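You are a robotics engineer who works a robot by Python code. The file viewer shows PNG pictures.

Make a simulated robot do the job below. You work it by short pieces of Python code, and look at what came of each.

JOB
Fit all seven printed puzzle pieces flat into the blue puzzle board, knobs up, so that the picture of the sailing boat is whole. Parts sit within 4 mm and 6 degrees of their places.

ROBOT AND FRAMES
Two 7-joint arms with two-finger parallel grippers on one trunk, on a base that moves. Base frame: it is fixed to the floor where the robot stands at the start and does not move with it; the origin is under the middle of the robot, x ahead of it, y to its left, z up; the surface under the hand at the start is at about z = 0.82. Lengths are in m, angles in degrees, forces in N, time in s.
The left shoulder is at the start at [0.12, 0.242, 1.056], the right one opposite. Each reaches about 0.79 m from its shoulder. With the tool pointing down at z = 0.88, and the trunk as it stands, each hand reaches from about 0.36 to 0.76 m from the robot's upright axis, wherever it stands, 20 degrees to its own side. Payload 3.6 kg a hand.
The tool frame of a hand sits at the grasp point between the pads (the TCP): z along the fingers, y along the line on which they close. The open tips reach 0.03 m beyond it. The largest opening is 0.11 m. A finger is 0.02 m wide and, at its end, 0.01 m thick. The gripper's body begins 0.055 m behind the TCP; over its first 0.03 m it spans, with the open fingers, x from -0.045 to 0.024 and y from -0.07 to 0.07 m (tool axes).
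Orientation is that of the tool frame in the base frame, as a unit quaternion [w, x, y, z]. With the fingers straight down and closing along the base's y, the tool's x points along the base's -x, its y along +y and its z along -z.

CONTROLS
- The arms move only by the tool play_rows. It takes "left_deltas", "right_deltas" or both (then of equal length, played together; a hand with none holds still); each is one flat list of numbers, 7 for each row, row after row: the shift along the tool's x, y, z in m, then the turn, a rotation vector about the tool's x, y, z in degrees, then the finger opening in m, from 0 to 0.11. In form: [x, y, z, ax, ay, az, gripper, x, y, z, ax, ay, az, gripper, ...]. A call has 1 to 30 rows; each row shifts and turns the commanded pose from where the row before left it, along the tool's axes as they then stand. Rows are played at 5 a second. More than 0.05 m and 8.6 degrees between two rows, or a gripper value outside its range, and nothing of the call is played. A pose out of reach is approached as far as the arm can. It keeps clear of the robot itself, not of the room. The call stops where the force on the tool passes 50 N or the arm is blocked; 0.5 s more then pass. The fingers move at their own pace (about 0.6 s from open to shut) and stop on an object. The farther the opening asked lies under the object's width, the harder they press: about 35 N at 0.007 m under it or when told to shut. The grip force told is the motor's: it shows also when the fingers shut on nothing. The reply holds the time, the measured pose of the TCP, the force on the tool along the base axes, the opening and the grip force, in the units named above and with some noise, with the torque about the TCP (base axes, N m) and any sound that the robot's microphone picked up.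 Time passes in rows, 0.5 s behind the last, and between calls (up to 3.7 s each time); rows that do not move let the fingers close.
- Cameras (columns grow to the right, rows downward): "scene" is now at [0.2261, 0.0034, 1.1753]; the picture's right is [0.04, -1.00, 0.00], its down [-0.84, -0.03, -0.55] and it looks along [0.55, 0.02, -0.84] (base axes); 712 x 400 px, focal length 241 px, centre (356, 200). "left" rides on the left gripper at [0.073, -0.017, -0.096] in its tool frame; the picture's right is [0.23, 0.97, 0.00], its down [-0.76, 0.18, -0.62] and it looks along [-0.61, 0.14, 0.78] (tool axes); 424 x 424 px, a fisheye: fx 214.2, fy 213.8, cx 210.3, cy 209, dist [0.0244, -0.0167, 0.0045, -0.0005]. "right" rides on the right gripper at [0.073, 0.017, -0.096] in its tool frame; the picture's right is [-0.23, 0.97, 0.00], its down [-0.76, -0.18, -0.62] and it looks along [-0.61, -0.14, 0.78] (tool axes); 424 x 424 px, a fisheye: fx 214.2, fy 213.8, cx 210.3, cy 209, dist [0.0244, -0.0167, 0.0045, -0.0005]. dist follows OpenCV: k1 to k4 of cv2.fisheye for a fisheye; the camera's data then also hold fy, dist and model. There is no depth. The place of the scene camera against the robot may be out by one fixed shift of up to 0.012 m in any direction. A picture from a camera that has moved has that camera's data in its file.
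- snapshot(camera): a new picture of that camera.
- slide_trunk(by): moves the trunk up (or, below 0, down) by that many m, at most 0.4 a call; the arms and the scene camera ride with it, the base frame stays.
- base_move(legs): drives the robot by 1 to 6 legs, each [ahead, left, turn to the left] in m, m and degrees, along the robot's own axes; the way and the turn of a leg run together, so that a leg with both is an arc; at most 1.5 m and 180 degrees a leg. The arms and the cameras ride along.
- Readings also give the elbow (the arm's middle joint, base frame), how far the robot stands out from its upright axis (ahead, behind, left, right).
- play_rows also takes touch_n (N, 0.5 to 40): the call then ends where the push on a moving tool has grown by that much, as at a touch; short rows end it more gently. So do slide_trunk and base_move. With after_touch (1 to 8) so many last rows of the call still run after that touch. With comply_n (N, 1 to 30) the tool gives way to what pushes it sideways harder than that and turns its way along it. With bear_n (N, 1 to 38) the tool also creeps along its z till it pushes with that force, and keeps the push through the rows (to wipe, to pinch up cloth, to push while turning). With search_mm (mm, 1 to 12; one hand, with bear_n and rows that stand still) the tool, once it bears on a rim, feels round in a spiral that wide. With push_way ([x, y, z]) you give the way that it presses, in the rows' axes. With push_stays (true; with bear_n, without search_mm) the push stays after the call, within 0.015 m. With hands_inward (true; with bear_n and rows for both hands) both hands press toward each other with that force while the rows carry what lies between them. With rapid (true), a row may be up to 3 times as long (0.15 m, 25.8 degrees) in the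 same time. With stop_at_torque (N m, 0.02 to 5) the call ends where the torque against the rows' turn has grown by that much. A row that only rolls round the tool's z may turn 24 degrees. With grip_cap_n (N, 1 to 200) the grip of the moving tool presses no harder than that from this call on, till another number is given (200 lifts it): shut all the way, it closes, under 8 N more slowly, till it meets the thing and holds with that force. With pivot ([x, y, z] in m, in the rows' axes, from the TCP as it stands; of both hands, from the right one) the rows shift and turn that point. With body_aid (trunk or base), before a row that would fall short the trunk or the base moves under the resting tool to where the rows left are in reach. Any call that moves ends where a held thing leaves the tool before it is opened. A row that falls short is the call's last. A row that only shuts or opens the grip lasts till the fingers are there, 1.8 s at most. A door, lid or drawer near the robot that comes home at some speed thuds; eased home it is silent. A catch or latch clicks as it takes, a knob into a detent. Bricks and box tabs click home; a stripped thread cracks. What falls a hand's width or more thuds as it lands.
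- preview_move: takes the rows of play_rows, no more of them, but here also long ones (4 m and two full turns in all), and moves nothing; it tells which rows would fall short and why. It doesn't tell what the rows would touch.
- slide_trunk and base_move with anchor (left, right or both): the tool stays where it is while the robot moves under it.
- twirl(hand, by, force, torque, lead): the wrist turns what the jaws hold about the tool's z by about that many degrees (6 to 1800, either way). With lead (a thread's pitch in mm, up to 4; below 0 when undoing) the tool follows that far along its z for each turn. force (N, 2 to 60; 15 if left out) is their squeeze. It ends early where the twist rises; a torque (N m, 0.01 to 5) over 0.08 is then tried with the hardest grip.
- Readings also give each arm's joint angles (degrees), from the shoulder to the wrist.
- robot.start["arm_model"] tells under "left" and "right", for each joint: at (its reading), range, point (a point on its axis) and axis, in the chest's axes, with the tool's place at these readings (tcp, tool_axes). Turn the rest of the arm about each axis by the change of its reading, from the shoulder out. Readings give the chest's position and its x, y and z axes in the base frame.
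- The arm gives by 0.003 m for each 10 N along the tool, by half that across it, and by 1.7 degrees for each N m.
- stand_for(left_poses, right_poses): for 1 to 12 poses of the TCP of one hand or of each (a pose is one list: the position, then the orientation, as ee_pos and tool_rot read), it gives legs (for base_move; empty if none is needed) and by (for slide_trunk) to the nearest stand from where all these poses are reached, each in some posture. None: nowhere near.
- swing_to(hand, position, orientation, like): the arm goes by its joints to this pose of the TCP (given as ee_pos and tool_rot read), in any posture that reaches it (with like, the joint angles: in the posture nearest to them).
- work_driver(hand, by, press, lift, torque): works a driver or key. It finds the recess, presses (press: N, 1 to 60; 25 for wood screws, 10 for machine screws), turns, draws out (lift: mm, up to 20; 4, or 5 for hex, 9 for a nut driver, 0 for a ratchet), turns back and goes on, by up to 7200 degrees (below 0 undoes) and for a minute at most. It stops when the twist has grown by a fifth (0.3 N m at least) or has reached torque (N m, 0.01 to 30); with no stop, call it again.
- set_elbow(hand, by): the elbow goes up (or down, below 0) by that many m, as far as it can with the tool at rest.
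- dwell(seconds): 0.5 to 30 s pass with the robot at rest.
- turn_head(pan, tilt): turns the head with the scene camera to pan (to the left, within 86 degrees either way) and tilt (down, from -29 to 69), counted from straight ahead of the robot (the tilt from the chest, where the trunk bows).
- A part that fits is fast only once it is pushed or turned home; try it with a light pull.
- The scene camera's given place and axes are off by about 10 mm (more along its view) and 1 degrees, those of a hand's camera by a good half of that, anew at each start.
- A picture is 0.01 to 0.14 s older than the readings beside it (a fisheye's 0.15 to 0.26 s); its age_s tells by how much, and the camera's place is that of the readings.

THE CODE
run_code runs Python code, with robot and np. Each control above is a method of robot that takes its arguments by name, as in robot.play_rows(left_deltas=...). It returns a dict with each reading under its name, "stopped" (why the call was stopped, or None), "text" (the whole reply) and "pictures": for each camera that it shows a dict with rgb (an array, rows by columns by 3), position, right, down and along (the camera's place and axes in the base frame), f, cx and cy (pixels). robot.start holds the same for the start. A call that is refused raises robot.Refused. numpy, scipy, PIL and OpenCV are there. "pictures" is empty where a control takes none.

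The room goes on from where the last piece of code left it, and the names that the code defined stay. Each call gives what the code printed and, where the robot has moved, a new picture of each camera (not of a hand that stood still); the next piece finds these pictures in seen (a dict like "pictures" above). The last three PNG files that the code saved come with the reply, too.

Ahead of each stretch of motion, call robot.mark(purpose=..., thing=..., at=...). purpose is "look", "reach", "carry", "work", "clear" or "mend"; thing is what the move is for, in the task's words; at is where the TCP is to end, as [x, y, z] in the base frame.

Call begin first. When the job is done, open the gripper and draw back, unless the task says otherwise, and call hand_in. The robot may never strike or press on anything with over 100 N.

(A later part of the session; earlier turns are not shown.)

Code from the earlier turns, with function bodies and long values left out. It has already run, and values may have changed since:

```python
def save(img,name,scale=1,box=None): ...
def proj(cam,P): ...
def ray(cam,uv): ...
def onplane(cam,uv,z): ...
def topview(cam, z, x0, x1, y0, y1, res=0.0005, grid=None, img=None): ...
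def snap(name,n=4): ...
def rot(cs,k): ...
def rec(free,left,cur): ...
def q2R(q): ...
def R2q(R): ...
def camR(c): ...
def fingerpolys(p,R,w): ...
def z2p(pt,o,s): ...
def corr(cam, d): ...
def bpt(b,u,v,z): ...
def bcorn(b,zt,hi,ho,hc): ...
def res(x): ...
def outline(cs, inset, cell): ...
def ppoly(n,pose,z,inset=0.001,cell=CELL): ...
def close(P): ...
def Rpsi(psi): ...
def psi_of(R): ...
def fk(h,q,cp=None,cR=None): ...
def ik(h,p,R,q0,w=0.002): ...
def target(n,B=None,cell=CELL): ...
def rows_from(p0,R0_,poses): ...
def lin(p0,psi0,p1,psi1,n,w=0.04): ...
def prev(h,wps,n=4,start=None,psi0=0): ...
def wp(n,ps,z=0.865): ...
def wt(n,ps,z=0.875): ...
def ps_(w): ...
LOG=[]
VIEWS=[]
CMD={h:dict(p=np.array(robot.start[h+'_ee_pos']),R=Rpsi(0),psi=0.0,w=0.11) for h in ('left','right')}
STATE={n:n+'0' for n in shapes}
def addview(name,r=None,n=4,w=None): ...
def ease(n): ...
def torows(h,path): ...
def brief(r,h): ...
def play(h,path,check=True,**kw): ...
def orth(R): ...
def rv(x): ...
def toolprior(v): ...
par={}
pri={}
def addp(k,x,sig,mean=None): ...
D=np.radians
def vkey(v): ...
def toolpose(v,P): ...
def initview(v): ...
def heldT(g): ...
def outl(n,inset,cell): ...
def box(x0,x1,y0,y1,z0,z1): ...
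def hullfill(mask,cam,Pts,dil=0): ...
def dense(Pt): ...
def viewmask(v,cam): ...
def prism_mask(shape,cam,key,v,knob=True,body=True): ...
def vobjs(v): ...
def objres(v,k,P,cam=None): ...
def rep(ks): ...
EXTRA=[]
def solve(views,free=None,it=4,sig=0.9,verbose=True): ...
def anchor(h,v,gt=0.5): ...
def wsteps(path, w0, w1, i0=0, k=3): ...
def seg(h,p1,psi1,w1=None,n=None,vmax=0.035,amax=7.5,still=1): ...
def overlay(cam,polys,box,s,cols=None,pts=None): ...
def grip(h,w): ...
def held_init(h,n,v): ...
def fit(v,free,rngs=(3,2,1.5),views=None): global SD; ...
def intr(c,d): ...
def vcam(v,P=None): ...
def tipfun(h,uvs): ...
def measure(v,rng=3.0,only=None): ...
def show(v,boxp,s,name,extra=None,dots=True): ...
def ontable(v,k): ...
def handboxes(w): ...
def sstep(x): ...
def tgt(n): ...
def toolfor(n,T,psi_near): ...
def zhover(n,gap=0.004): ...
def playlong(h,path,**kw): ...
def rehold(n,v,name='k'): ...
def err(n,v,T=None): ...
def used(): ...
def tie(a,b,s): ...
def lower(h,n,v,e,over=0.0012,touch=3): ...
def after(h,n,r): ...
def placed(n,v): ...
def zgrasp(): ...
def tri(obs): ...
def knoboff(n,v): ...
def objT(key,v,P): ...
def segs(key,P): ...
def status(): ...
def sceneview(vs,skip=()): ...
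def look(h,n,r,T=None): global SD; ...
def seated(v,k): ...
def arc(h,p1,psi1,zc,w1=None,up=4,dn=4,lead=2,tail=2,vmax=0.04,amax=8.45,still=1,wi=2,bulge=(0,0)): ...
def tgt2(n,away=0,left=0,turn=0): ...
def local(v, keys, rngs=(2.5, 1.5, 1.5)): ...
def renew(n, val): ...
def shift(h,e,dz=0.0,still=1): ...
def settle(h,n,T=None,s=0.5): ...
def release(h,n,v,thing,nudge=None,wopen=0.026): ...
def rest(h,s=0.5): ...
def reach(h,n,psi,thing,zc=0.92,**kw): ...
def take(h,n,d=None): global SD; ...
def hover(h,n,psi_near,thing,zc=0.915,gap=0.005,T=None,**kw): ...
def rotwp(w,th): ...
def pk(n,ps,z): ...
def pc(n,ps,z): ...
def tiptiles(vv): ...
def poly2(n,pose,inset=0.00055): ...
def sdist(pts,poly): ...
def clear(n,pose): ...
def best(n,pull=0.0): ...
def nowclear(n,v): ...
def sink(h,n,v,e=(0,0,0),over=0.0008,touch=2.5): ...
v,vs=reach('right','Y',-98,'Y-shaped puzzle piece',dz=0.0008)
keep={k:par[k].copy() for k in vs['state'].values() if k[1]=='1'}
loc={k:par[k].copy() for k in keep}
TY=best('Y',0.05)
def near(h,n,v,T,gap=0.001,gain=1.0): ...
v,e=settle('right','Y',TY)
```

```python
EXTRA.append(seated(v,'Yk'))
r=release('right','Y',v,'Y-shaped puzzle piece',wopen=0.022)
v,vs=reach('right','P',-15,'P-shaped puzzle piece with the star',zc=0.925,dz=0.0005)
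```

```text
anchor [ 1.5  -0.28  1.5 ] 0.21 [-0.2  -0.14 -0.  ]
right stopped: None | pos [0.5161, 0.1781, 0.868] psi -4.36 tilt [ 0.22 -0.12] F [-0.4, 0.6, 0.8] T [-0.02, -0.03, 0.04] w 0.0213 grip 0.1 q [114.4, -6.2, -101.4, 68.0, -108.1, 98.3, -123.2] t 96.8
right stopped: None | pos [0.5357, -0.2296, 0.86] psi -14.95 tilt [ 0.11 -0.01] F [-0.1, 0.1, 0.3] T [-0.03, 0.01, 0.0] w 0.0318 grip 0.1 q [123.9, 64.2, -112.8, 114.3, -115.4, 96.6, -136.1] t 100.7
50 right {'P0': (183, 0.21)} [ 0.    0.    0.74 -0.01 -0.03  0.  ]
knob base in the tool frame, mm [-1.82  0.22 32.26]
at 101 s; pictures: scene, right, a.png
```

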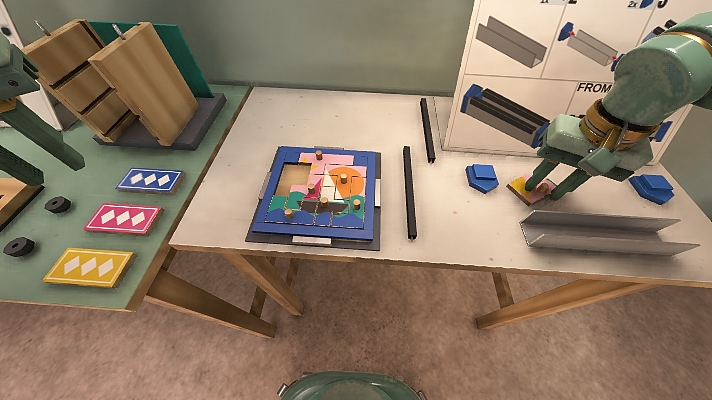

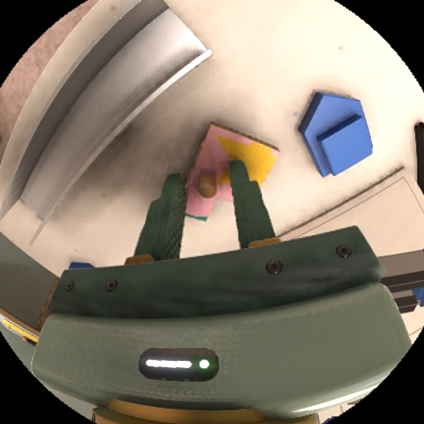

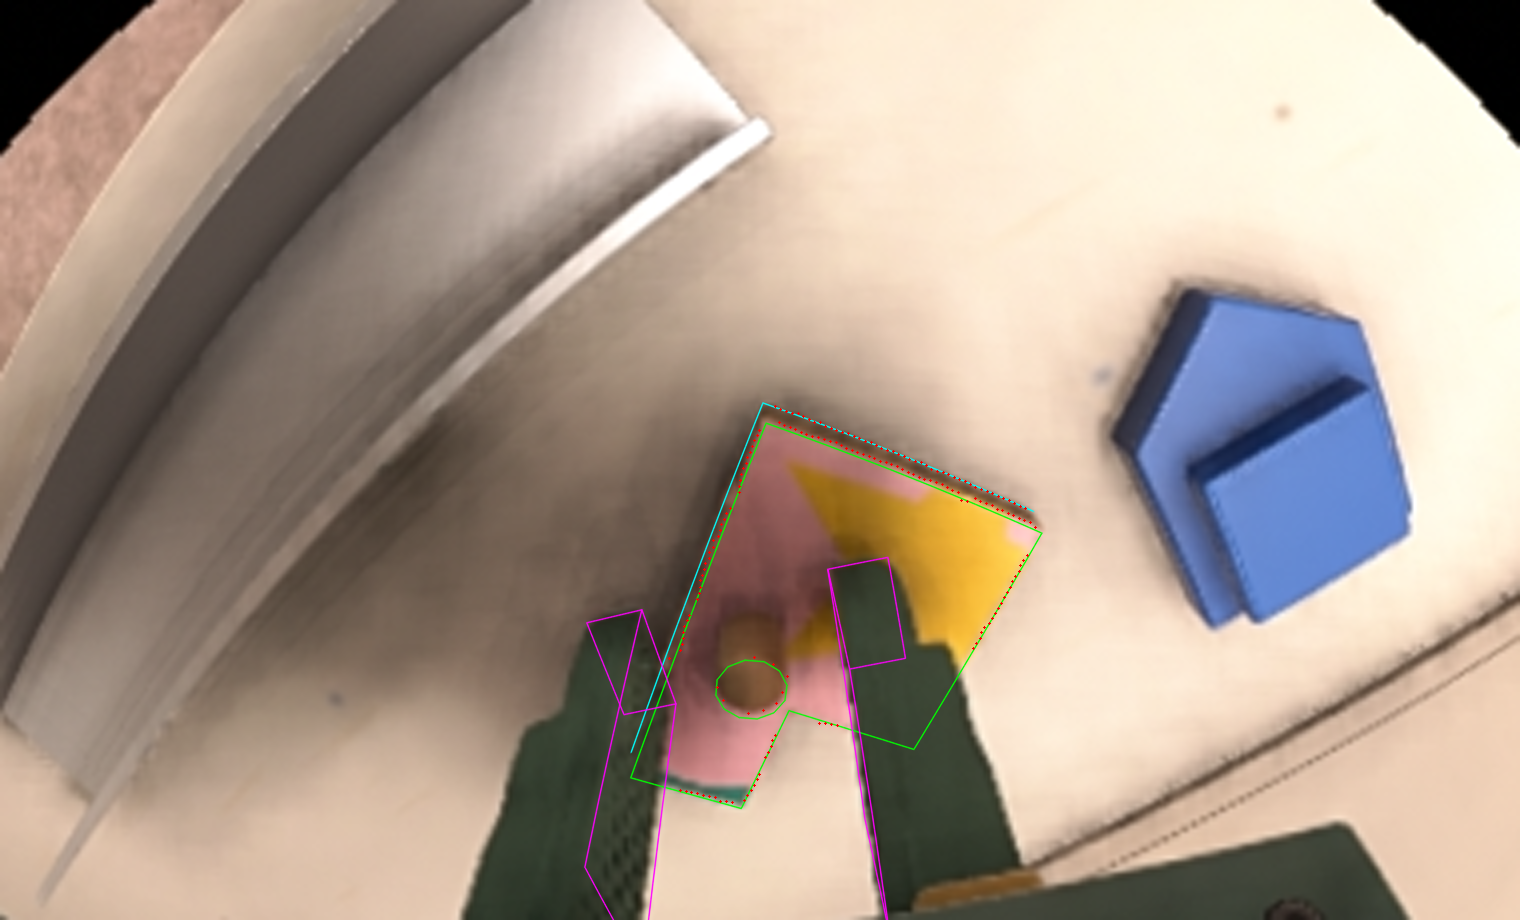

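```python
VIEWS[50].pop('meas'); keep={k:par[k].copy() for k in vs['state'].values() if k[1]=='1'}
sceneview(vs,('P0',)); status(); par.update({k:keep[k] for k in keep})
v=take('right','P'); show(v,(150,100,310,240),7,'b.png'); anchor('right',v)
assert 0.008<LOG[-1][2]['right_width']<0.013
TP=best('P',0.02); Ta=TP-[0.0012,0,0]
v,e=hover('right','P',-137,'P-shaped puzzle piece with the star',zc=0.93,gap=0.0045,T=Ta,up=5,dn=5,tail=3,lead=3)
o=local(v,[STATE[n] for n in 'UWTY'],(1.5,)); TP=best('P',0.02); e=err('P',v,TP); nowclear('P',v)
show(v,(40,0,400,260),4.4,'a.png')
```

```text
51 scene {'B': (447, 0.17), 'U12': (88, 0.26), 'L11': (91, 0.25), 'W11': (73, 0.25), 'T13': (78, 0.25), 'Y1': (71, 0.14), 't11': (66, 0.28)} [ 0.09 -0.13 -0.26  0.    0.02  0.02]
  placed U away 0.62 left 0.08 mm, turn -0.08 deg
  placed L away 0.17 left -0.71 mm, turn -0.21 deg
  placed W away 0.06 left -0.51 mm, turn 0.10 deg
  placed T away 0.39 left -0.60 mm, turn 0.30 deg
  placed Y away 0.64 left -0.53 mm, turn 0.53 deg
  placed t away -0.04 left -0.45 mm, turn -0.17 deg
right stopped: None | pos [0.5362, -0.2295, 0.8603] psi -15.40 tilt [ 0.11 -0.02] F [0.6, 0.8, 0.6] T [0.01, -0.01, 0.0] w 0.0106 grip 34.8 q [123.9, 64.2, -112.8, 114.1, -115.3, 96.7, -135.8] t 101.2
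52 right {'Ph': (158, 0.13)} [-0.    0.   -0.2  -0.01  0.01 -0.  ]
51 scene {'B': (447, 0.17), 'U12': (88, 0.25), 'L11': (91, 0.29), 'W11': (73, 0.23), 'T13': (78, 0.25), 'Y1': (71, 0.14), 't11': (66, 0.29)} [-0.03 -0.15 -0.16  0.01  0.01 -0.01]
52 right {'Ph': (158, 0.13)} [-0.    0.   -0.25 -0.01  0.01  0.  ]
m_right [0.00196, 0.0011, -0.00065, -0.00293, 7e-05, 0.00565, -0.00055, -0.00147, -0.14912, 0.69978, -0.00048] sd [0.0002, 0.00051, 0.00064, 0.00205, 0.00201, 0.00096, 0.00169, 0.00081, 0.45073, 0.40787, 0.001]
Ph [-0.00295, 0.00025, 0.03115, -0.58452, -0.00056, 0.00178] sd [0.00031, 0.00018, 0.0008, 0.00472, 0.00315, 0.00327]
Pg [0.82767, 0.0086, 0.02599, 0.00138, 0.00064, 0.00566, 0.01529] sd [0.00069, 7e-05, 2e-05, 2e-05, 2e-05, 4e-05, 8e-05]
B [0.45488, 0.15426, 0.14507] sd [0.0001, 0.0001, 0.00064]
Bg [0.83532, 0.07897, 0.09397, 0.05299, 0.0074, 0.00159] sd [0.00069, 5e-05, 6e-05, 4e-05, 6e-05, 5e-05]
anchor [-3.07  0.07 -1.27] -0.31 [-0.04 -0.1  -0.  ]
best P [ 0.46  0.14 -0.  ] {'wall': np.float64(0.91), 'U': np.float64(0.93), 'L': np.float64(75.44), 'W': np.float64(1.16), 'T': np.float64(27.14), 'Y': np.float64(1.0), 't': np.float64(27.34)}
aim [0.4596 0.2228] -138.20193234487078 0.8795665074662347
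right stopped: None | pos [0.459, 0.2227, 0.8797] psi -138.42 tilt [ 0.19 -0.17] F [-1.2, 0.8, -0.2] T [0.01, -0.02, 0.02] w 0.0106 grip 34.9 q [109.5, -13.7, -91.5, 67.4, -121.0, 108.4, 14.6] t 106.3
53 right {'B': (517, 0.28), 'L11': (33, 0.14), 'W11': (76, 0.22), 'T13': (151, 0.14), 'Y1': (202, 0.16), 'Pk': (130, 0.14), 't11': (40, 0.33)} [ 0.29 -0.23  0.61  0.09  0.01 -0.08]
Ph [-0.00295, 0.00025, 0.03115, -0.58452, -0.00056, 0.00178] sd 
Pk [-0.003, 0.00015, 0.03112, -0.58038, -0.00091, 0.0021] sd [0.0002, 0.00012, 0.00034, 0.00498, 0.00494, 0.01301]
piece P off by mm,mm,deg [-0.26  0.14  0.09] bottom above rim mm 4.9 tilt [-0.21 -0.  ]
53 right {'B': (517, 0.26), 'L11': (33, 0.13), 'W11': (76, 0.23), 'T13': (151, 0.13), 'Y1': (202, 0.09), 'Pk': (130, 0.14), 't11': (40, 0.32)} [ 0.3  -0.13  0.44  0.01  0.04 -0.08]
m_right [0.00209, 0.00111, -0.00074, -0.003, 0.00022, 0.00568, -0.00024, -0.00189, 0.018, 0.71138, -0.00039] sd [0.00018, 0.00049, 0.00062, 0.00197, 0.00197, 0.00091, 0.00167, 0.00079, 0.439, 0.38542, 0.00099]
Pk [-0.00295, 0.00017, 0.03107, -0.58085, -0.00096, 0.00198] sd [0.0003, 0.00017, 0.00078, 0.00508, 0.00547, 0.01016]
B [0.45485, 0.15427, 0.14507] sd [0.0001, 9e-05, 0.00064]
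  placed U away 0.62 left 0.48 mm, turn -0.03 deg
  placed L away 0.49 left -0.30 mm, turn 0.13 deg
  placed W away 0.26 left 0.08 mm, turn 0.06 deg
  placed T away 0.79 left 0.03 mm, turn 0.04 deg
  placed Y away 0.90 left -0.17 mm, turn 0.29 deg
  placed t away 0.40 left 0.07 mm, turn -0.19 deg
piece P off by mm,mm,deg [-0.2   0.21  0.06] bottom above rim mm 4.8 tilt [-0.19  0.09]
53 right {'B': (511, 0.24), 'U12': (6, 0.49), 'L11': (32, 0.13), 'W11': (76, 0.13), 'T13': (152, 0.13), 'Y1': (202, 0.09), 'Pk': (130, 0.14), 't11': (40, 0.26)} [ 0.34 -0.1   0.34 -0.03  0.03 -0.07]
  placed U away 0.30 left 0.18 mm, turn -0.13 deg
  placed L away 0.49 left -0.30 mm, turn 0.13 deg
  placed W away 0.35 left 0.31 mm, turn 0.36 deg
  placed T away 0.87 left -0.05 mm, turn 0.06 deg
  placed Y away 0.96 left -0.14 mm, turn 0.26 deg
  placed t away 0.40 left 0.07 mm, turn -0.19 deg
best P [0.47 0.18 0.06] {'wall': np.float64(0.87), 'U': np.float64(0.92), 'L': np.float64(75.5), 'W': np.float64(1.17), 'T': np.float64(27.24), 'Y': np.float64(1.32), 't': np.float64(27.34)}
piece P off by mm,mm,deg [-1.35  0.15  0.01] bottom above rim mm 4.7 tilt [-0.19  0.12]
clearance now {'wall': np.float64(0.8), 'U': np.float64(-0.0), 'L': np.float64(74.84), 'W': np.float64(0.08), 'T': np.float64(27.57), 'Y': np.float64(1.89), 't': np.float64(27.64)}
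at 107 s; pictures: scene, right, b.png, a.png
```

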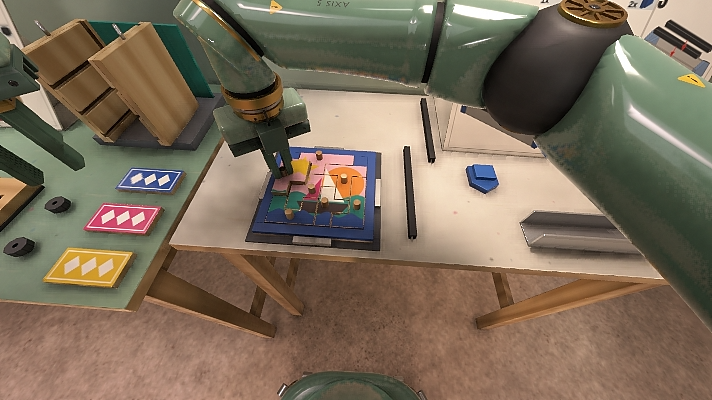

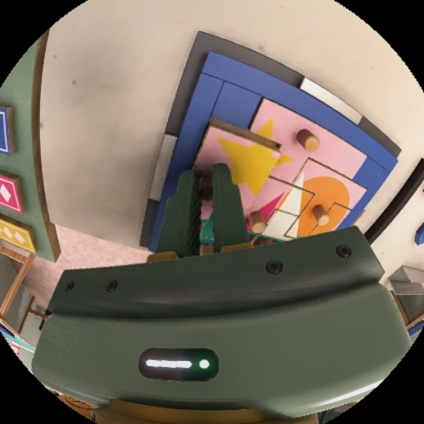

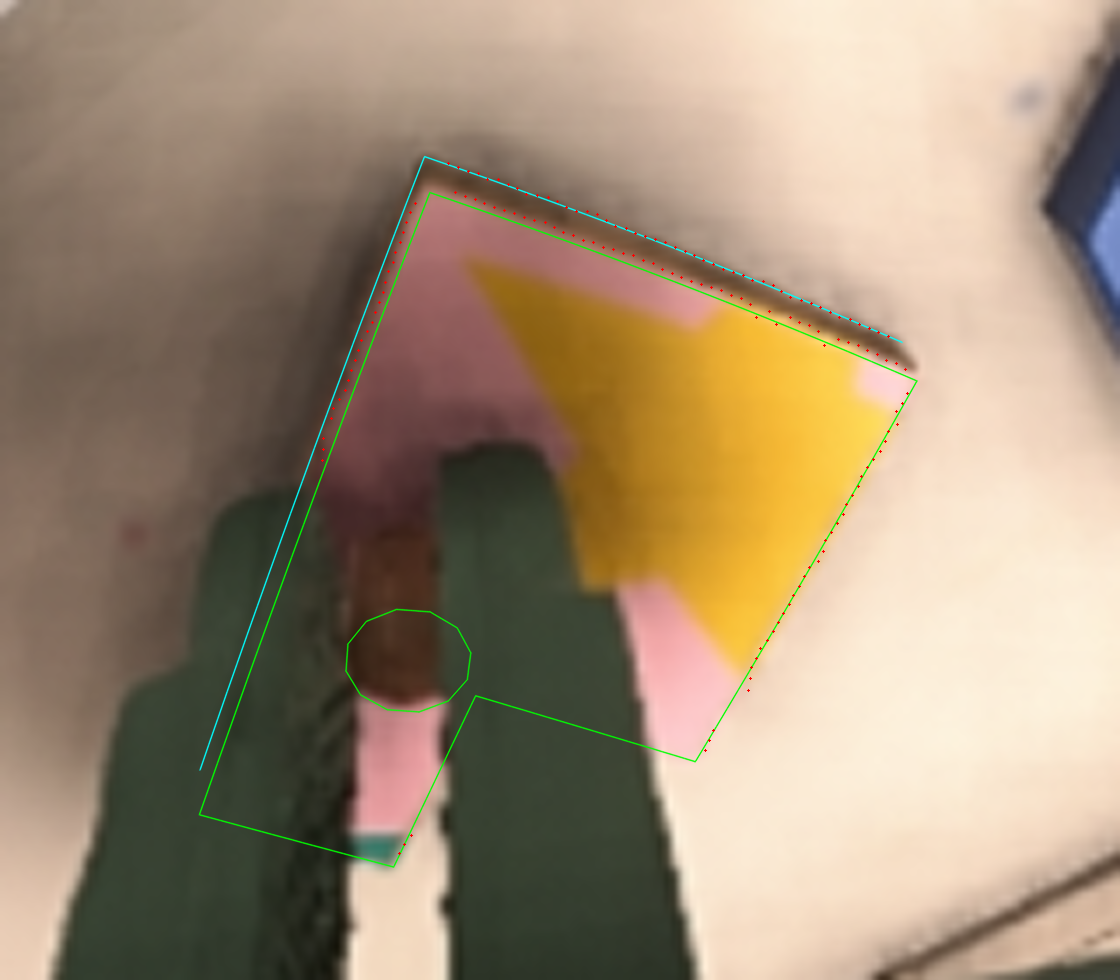

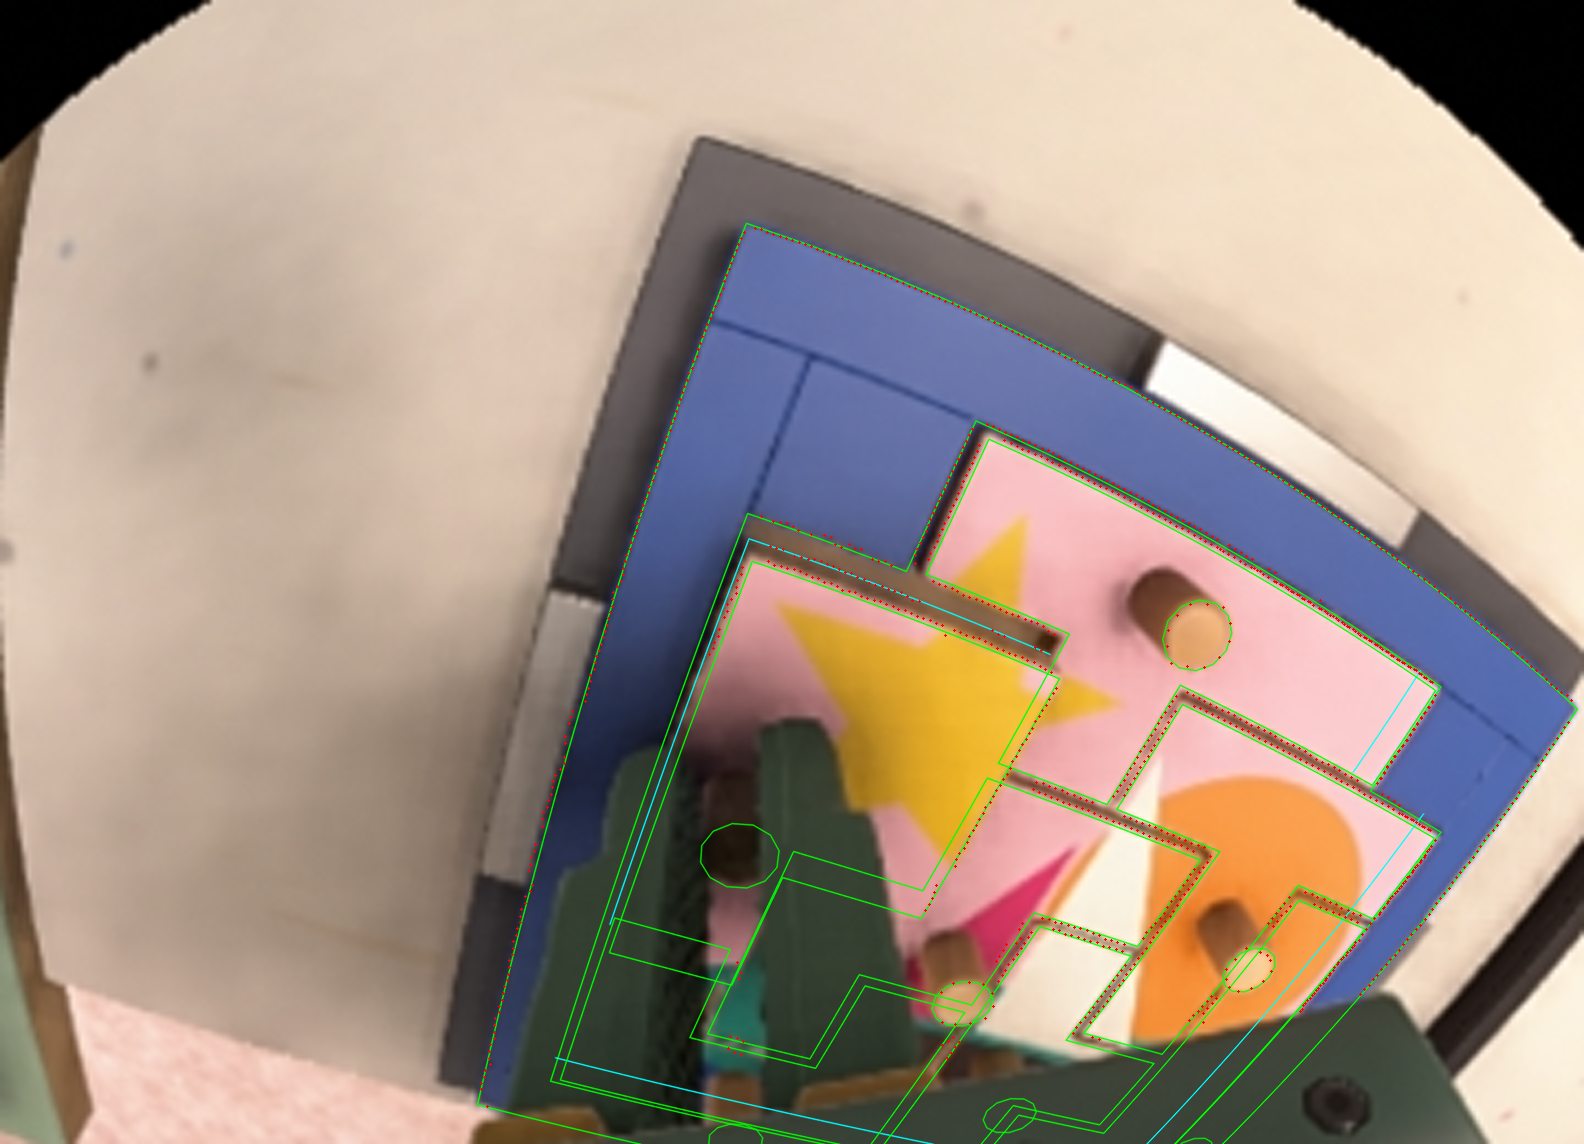

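```python
v,e=near('right','P',v,TP,gain=0.8)
```

```text
piece P off by mm,mm,deg [-1.35  0.15  0.01] bottom above rim mm 4.7 tilt [-0.19  0.12]
right stopped: None | pos [0.4592, 0.2216, 0.8785] psi -138.31 tilt [ 0.19 -0.17] F [0.3, -1.1, -0.4] T [-0.02, -0.01, 0.0] w 0.0106 grip 34.7 q [109.4, -13.6, -91.6, 67.2, -121.1, 108.2, 14.4] t 107.5
right stopped: None | pos [0.4591, 0.2216, 0.8785] psi -138.31 tilt [ 0.19 -0.17] F [0.0, -0.9, -0.1] T [0.0, -0.03, -0.01] w 0.0106 grip 35.2 q [109.4, -13.6, -91.6, 67.3, -121.1, 108.2, 14.4] t 108.0
54 right {'B': (495, 0.22), 'L11': (31, 0.12), 'W11': (76, 0.29), 'T13': (150, 0.13), 'Y1': (182, 0.1), 'Pk': (114, 0.15), 't11': (38, 0.35)} [ 1.14  0.31  0.19  0.01 -0.02 -0.03]
piece P off by mm,mm,deg [ 0.07 -0.37  0.07] bottom above rim mm 3.5 tilt [-0.22  0.06]
clearance now {'wall': np.float64(0.81), 'U': np.float64(0.95), 'L': np.float64(75.28), 'W': np.float64(0.74), 'T': np.float64(26.87), 'Y': np.float64(1.21), 't': np.float64(26.94)}
at 108 s; pictures: scene
```

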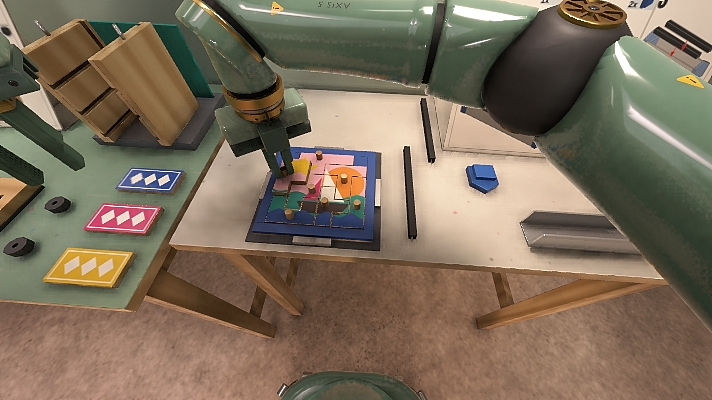

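```python
r=sink('right','P',v,(0.05,-0.2,0),touch=3); v,e=settle('right','P',TP); nowclear('P',v); o=local(v,[STATE[n] for n in 'WTY'],(2,1.5))
show(v,(120,30,410,260),5.5,'a.png',dots=False); save(v['cam']['rgb'],'b.png',5.5,(120,30,410,260))
```

```text
right stopped: stopped in row 9 (right hand): the force on the tool changed by as much as was asked; the commanded pose now lies on the row's line, as far along as the tool got | pos [0.46, 0.2236, 0.8696] psi -138.31 tilt [ 0.19 -0.17] F [0.3, 0.8, -0.5] T [0.01, -0.03, -0.04] w 0.0106 grip 35.0 q [108.4, -13.7, -92.2, 67.2, -121.4, 107.3, 14.9] t 110.6
right stopped: None | pos [0.4601, 0.2236, 0.8696] psi -138.31 tilt [ 0.19 -0.17] F [0.2, -0.3, -0.7] T [0.0, 0.01, 0.01] w 0.0106 grip 35.1 q [108.4, -13.7, -92.2, 67.2, -121.4, 107.3, 14.9] t 111.1
55 right {'B': (486, 0.27), 'L11': (21, 0.1), 'W11': (85, 0.27), 'T13': (135, 0.13), 'Y1': (192, 0.1), 'Pk': (162, 0.17), 't11': (28, 0.28)} [ 0.59 -0.22  0.34  0.03  0.03 -0.1 ]
piece P off by mm,mm,deg [-0.29  0.48 -0.25] bottom above rim mm -6.1 tilt [-0.34 -0.35]
clearance now {'wall': np.float64(0.48), 'U': np.float64(0.75), 'L': np.float64(75.72), 'W': np.float64(1.04), 'T': np.float64(27.65), 'Y': np.float64(1.53), 't': np.float64(27.95)}
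55 right {'B': (484, 0.24), 'L11': (20, 0.11), 'W11': (83, 0.15), 'T13': (135, 0.08), 'Y1': (192, 0.1), 'Pk': (162, 0.17), 't11': (28, 0.35)} [ 0.62 -0.15  0.1  -0.04  0.01 -0.11]
  placed U away 0.62 left 0.48 mm, turn -0.03 deg
  placed L away 0.49 left -0.30 mm, turn 0.13 deg
  placed W away 0.47 left 0.67 mm, turn 0.12 deg
  placed T away 0.90 left -0.03 mm, turn 0.25 deg
  placed Y away 0.97 left 0.01 mm, turn 0.20 deg
  placed t away 0.40 left 0.07 mm, turn -0.19 deg
at 111 s; pictures: scene, right, a.png, b.png
```

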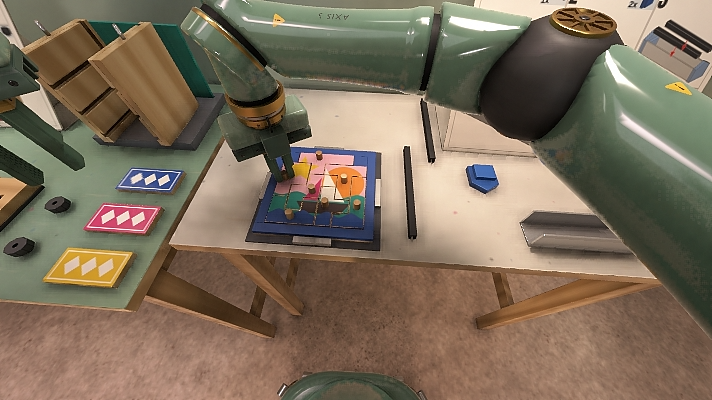

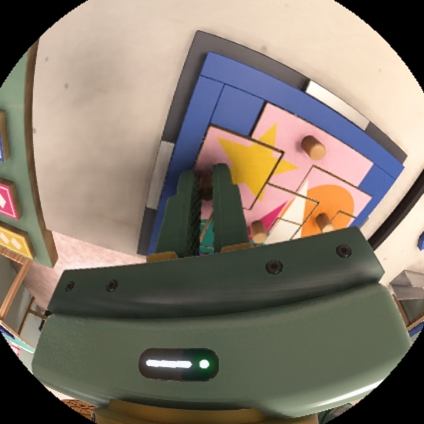

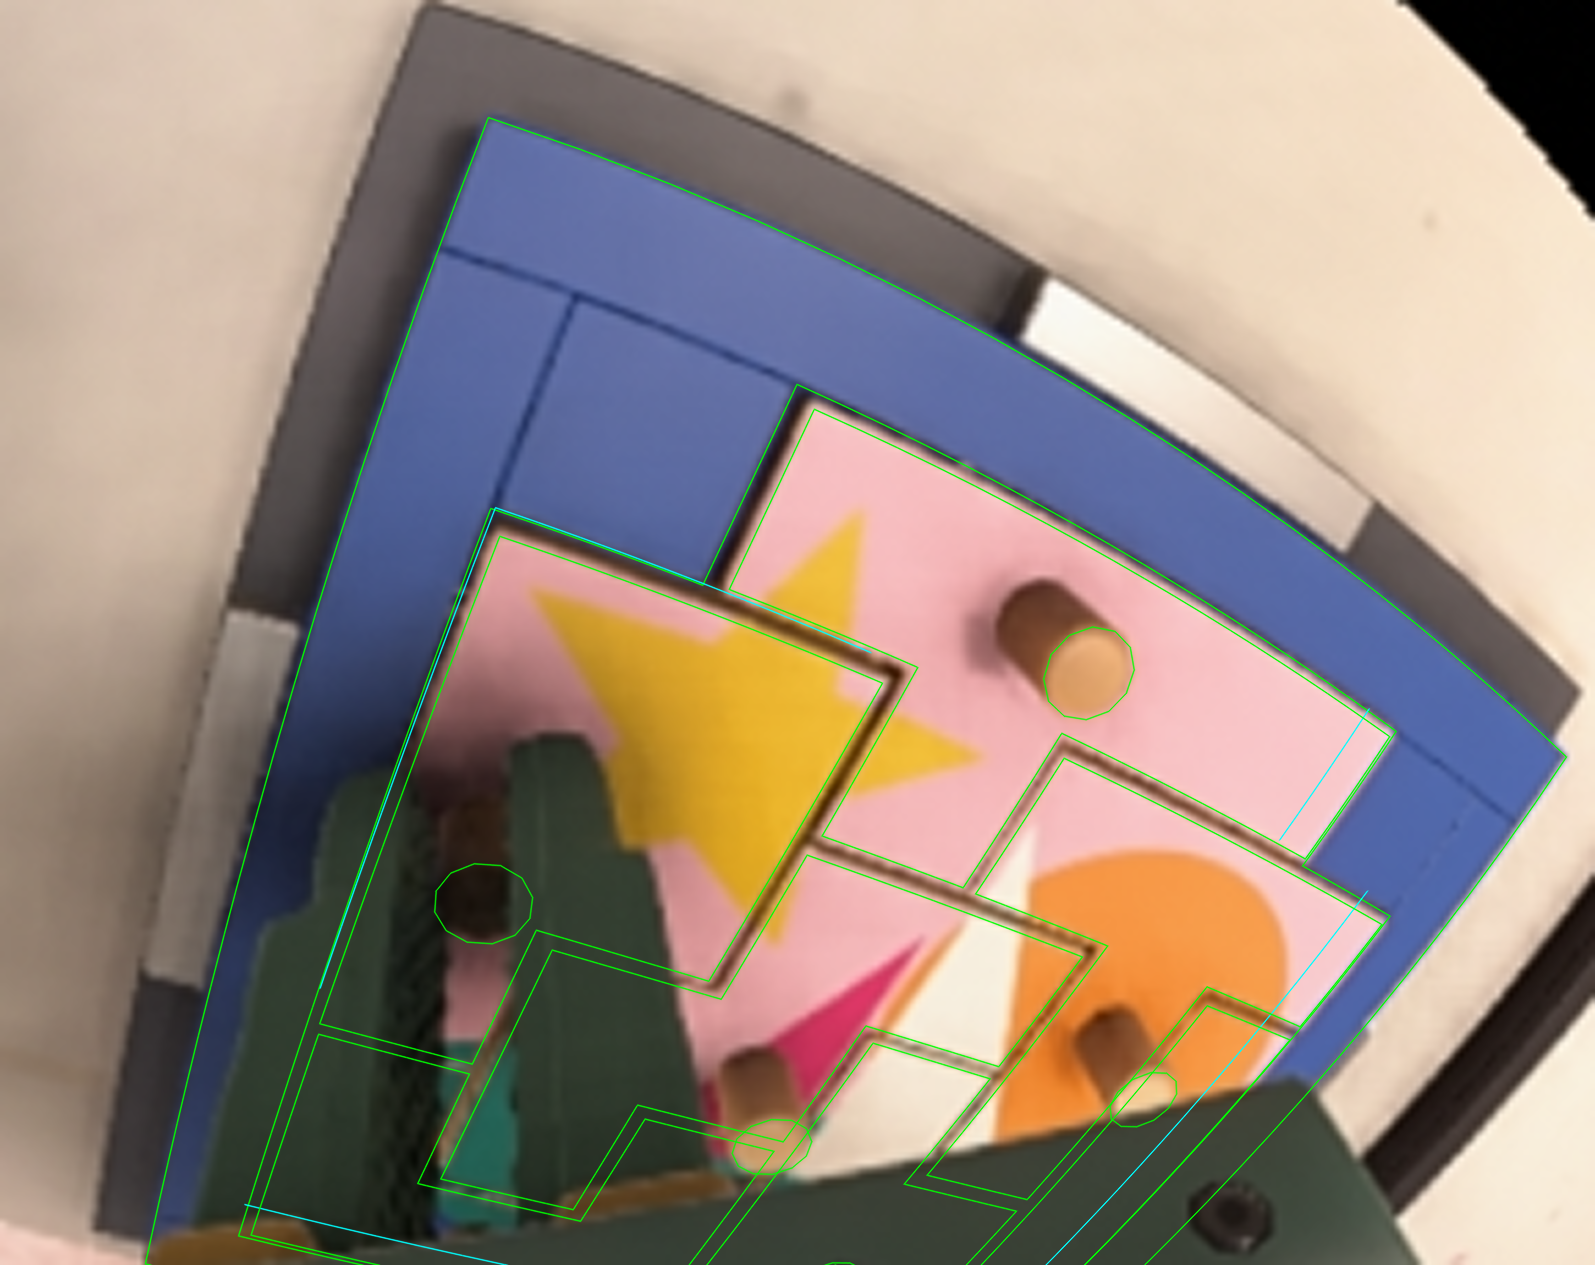

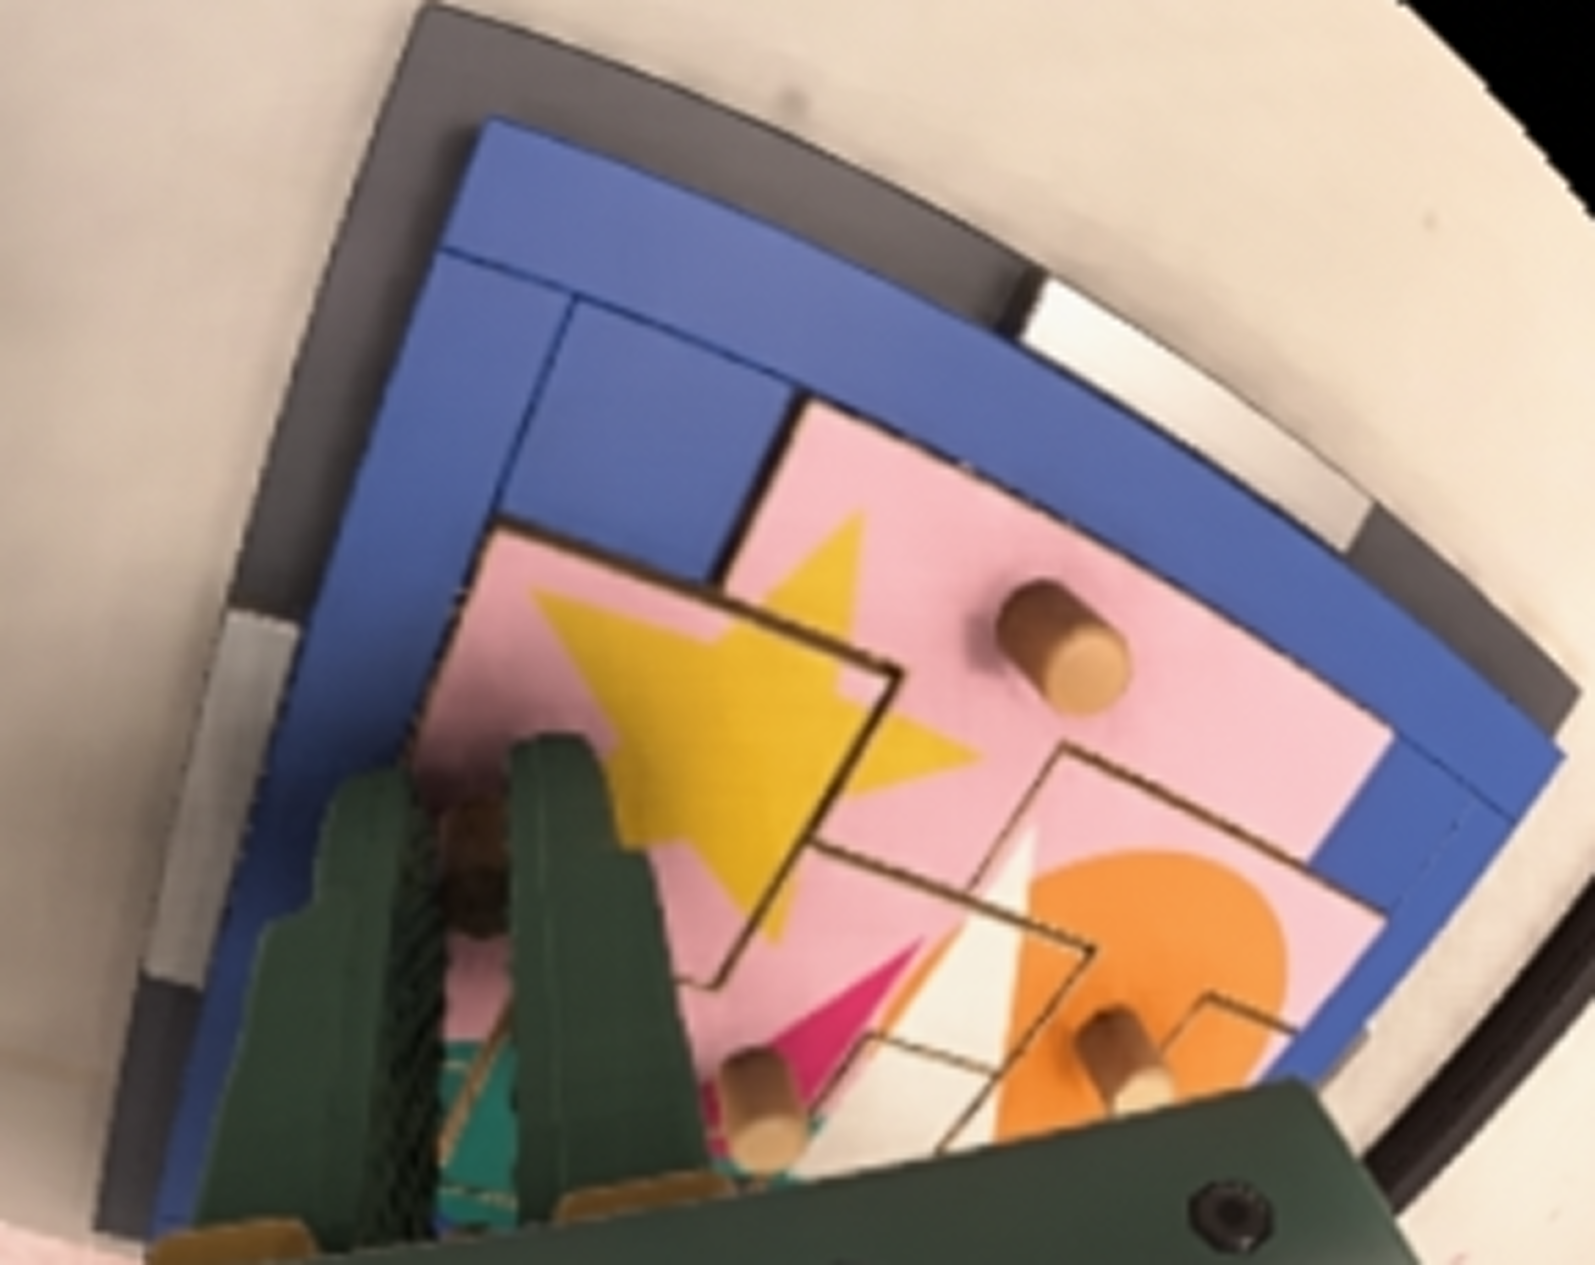

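```python
r=release('right','P',v,'P-shaped puzzle piece with the star',wopen=0.024)
PK=[0.45,-0.17,1.03]
robot.mark(purpose='clear',thing='P-shaped puzzle piece with the star',at=PK)
c=CMD['right']; n=17; t=np.arange(1,n+1); s=sstep((t-3)/(n-3)); z=c['p'][2]+0.055*sstep(t/4)+(PK[2]-c['p'][2]-0.055)*sstep((t-3)/(n-3))
path=wsteps([(np.r_[c['p'][:2]+(np.array(PK[:2])-c['p'][:2])*s[i],z[i]],c['psi'],0) for i in range(n)],c['w'],0.08,4,4)
r=play('right',path); r=rest('right'); vs=addview('scene',n=8); vl=addview('left',r); vl['cmd']=dict(p=vl['ee'],R=q2R(vl['q'])); vr=addview('right',r)
for n in 'UWTLtYP':
    k=renew(n,par[STATE[n]]); pri[k][1][:]=[.004,.004,D(4)]
    for w_ in (vs,vl,vr): w_['state'][n]=k
for w_ in (vs,vl,vr): initview(w_); fit(w_,[vkey(w_)],(3,2))
fin=[w_ for w_ in (vs,vl,vr) if w_.get('meas')]
for rng in (2,1.5):
    for w_ in fin: measure(w_,rng)
    SD=solve(fin,free=[vkey(w_) for w_ in fin]+list(STATE.values()),it=2,verbose=(rng==1.5))
status()
show(vs,(240,135,390,260),8,'a.png',dots=False)
save(np.hstack([topview(vcam(w_),par['Bg'][0]+0.0017,0.335,0.575,0.035,0.275,0.0003) for w_ in (vs,vl)]),'b.png')
show(vl,(260,130,400,270),8,'c.png',dots=False)
```

```text
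anchor [-0.02  0.31  2.88] -0.17 [-0.16 -0.07  0.  ]
right stopped: None | pos [0.4608, 0.2215, 0.8706] psi -138.31 tilt [ 0.08 -0.21] F [0.6, -1.3, 0.8] T [0.03, 0.04, 0.0] w 0.0243 grip 0.0 q [108.3, -13.6, -92.2, 67.3, -121.4, 107.3, 14.9] t 111.7
right stopped: None | pos [0.451, -0.1704, 1.03] psi -138.31 tilt [-0.19  0.17] F [0.4, 0.0, -0.6] T [0.02, 0.02, 0.0] w 0.0797 grip 0.2 q [132.7, 59.0, -87.1, 123.3, -110.6, 129.6, -10.7] t 115.4
56 scene {'B': (432, 0.18), 'U13': (88, 0.26), 'L12': (91, 0.33), 'W12': (71, 0.31), 'T14': (78, 0.28), 'Y11': (71, 0.16), 'P11': (58, 0.16), 't12': (66, 0.26)} [-0.03 -0.15 -0.25  0.01 -0.   -0.01]
57 left {'B': (350, 0.23), 'U13': (76, 0.4), 'L12': (40, 0.41), 'W12': (60, 0.36), 'T14': (41, 0.39), 'Y11': (54, 0.24), 'P11': (71, 0.18), 't12': (34, 0.49)} [ 0.18 -0.37 -0.08  0.11  0.03 -0.01]
58 right {'B': (185, 0.15), 'U13': (16, 0.28), 'L12': (91, 0.5), 'T14': (43, 0.27), 't12': (41, 0.27)} [ 0.06 -0.13  0.03 -0.   -0.05  0.06]
56 scene {'B': (432, 0.17), 'U13': (87, 0.25), 'L12': (91, 0.29), 'W12': (71, 0.33), 'T14': (77, 0.25), 'Y11': (71, 0.16), 'P11': (60, 0.2), 't12': (66, 0.23)} [ 0.03 -0.12 -0.32 -0.    0.02  0.03]
57 left {'B': (350, 0.22), 'U13': (72, 0.34), 'L12': (39, 0.22), 'W12': (61, 0.25), 'T14': (41, 0.3), 'Y11': (54, 0.19), 'P11': (70, 0.16), 't12': (32, 0.45)} [ 0.16 -0.37 -0.04  0.12  0.01 -0.01]
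58 right {'B': (185, 0.13), 'U13': (15, 0.29), 'L12': (91, 0.34), 'T14': (42, 0.29), 't12': (41, 0.3)} [ 0.01 -0.08 -0.03 -0.03 -0.02  0.05]
  placed U away 0.81 left 0.31 mm, turn -0.19 deg
  placed L away 0.14 left -0.42 mm, turn -0.47 deg
  placed W away -0.22 left -0.56 mm, turn 0.11 deg
  placed T away 0.46 left -0.72 mm, turn 0.42 deg
  placed Y away 0.98 left -0.74 mm, turn 0.37 deg
  placed P away 0.57 left 0.72 mm, turn -0.39 deg
  placed t away 0.20 left -0.22 mm, turn -0.09 deg
at 116 s; pictures: scene, right, a.png, b.png, c.png
```

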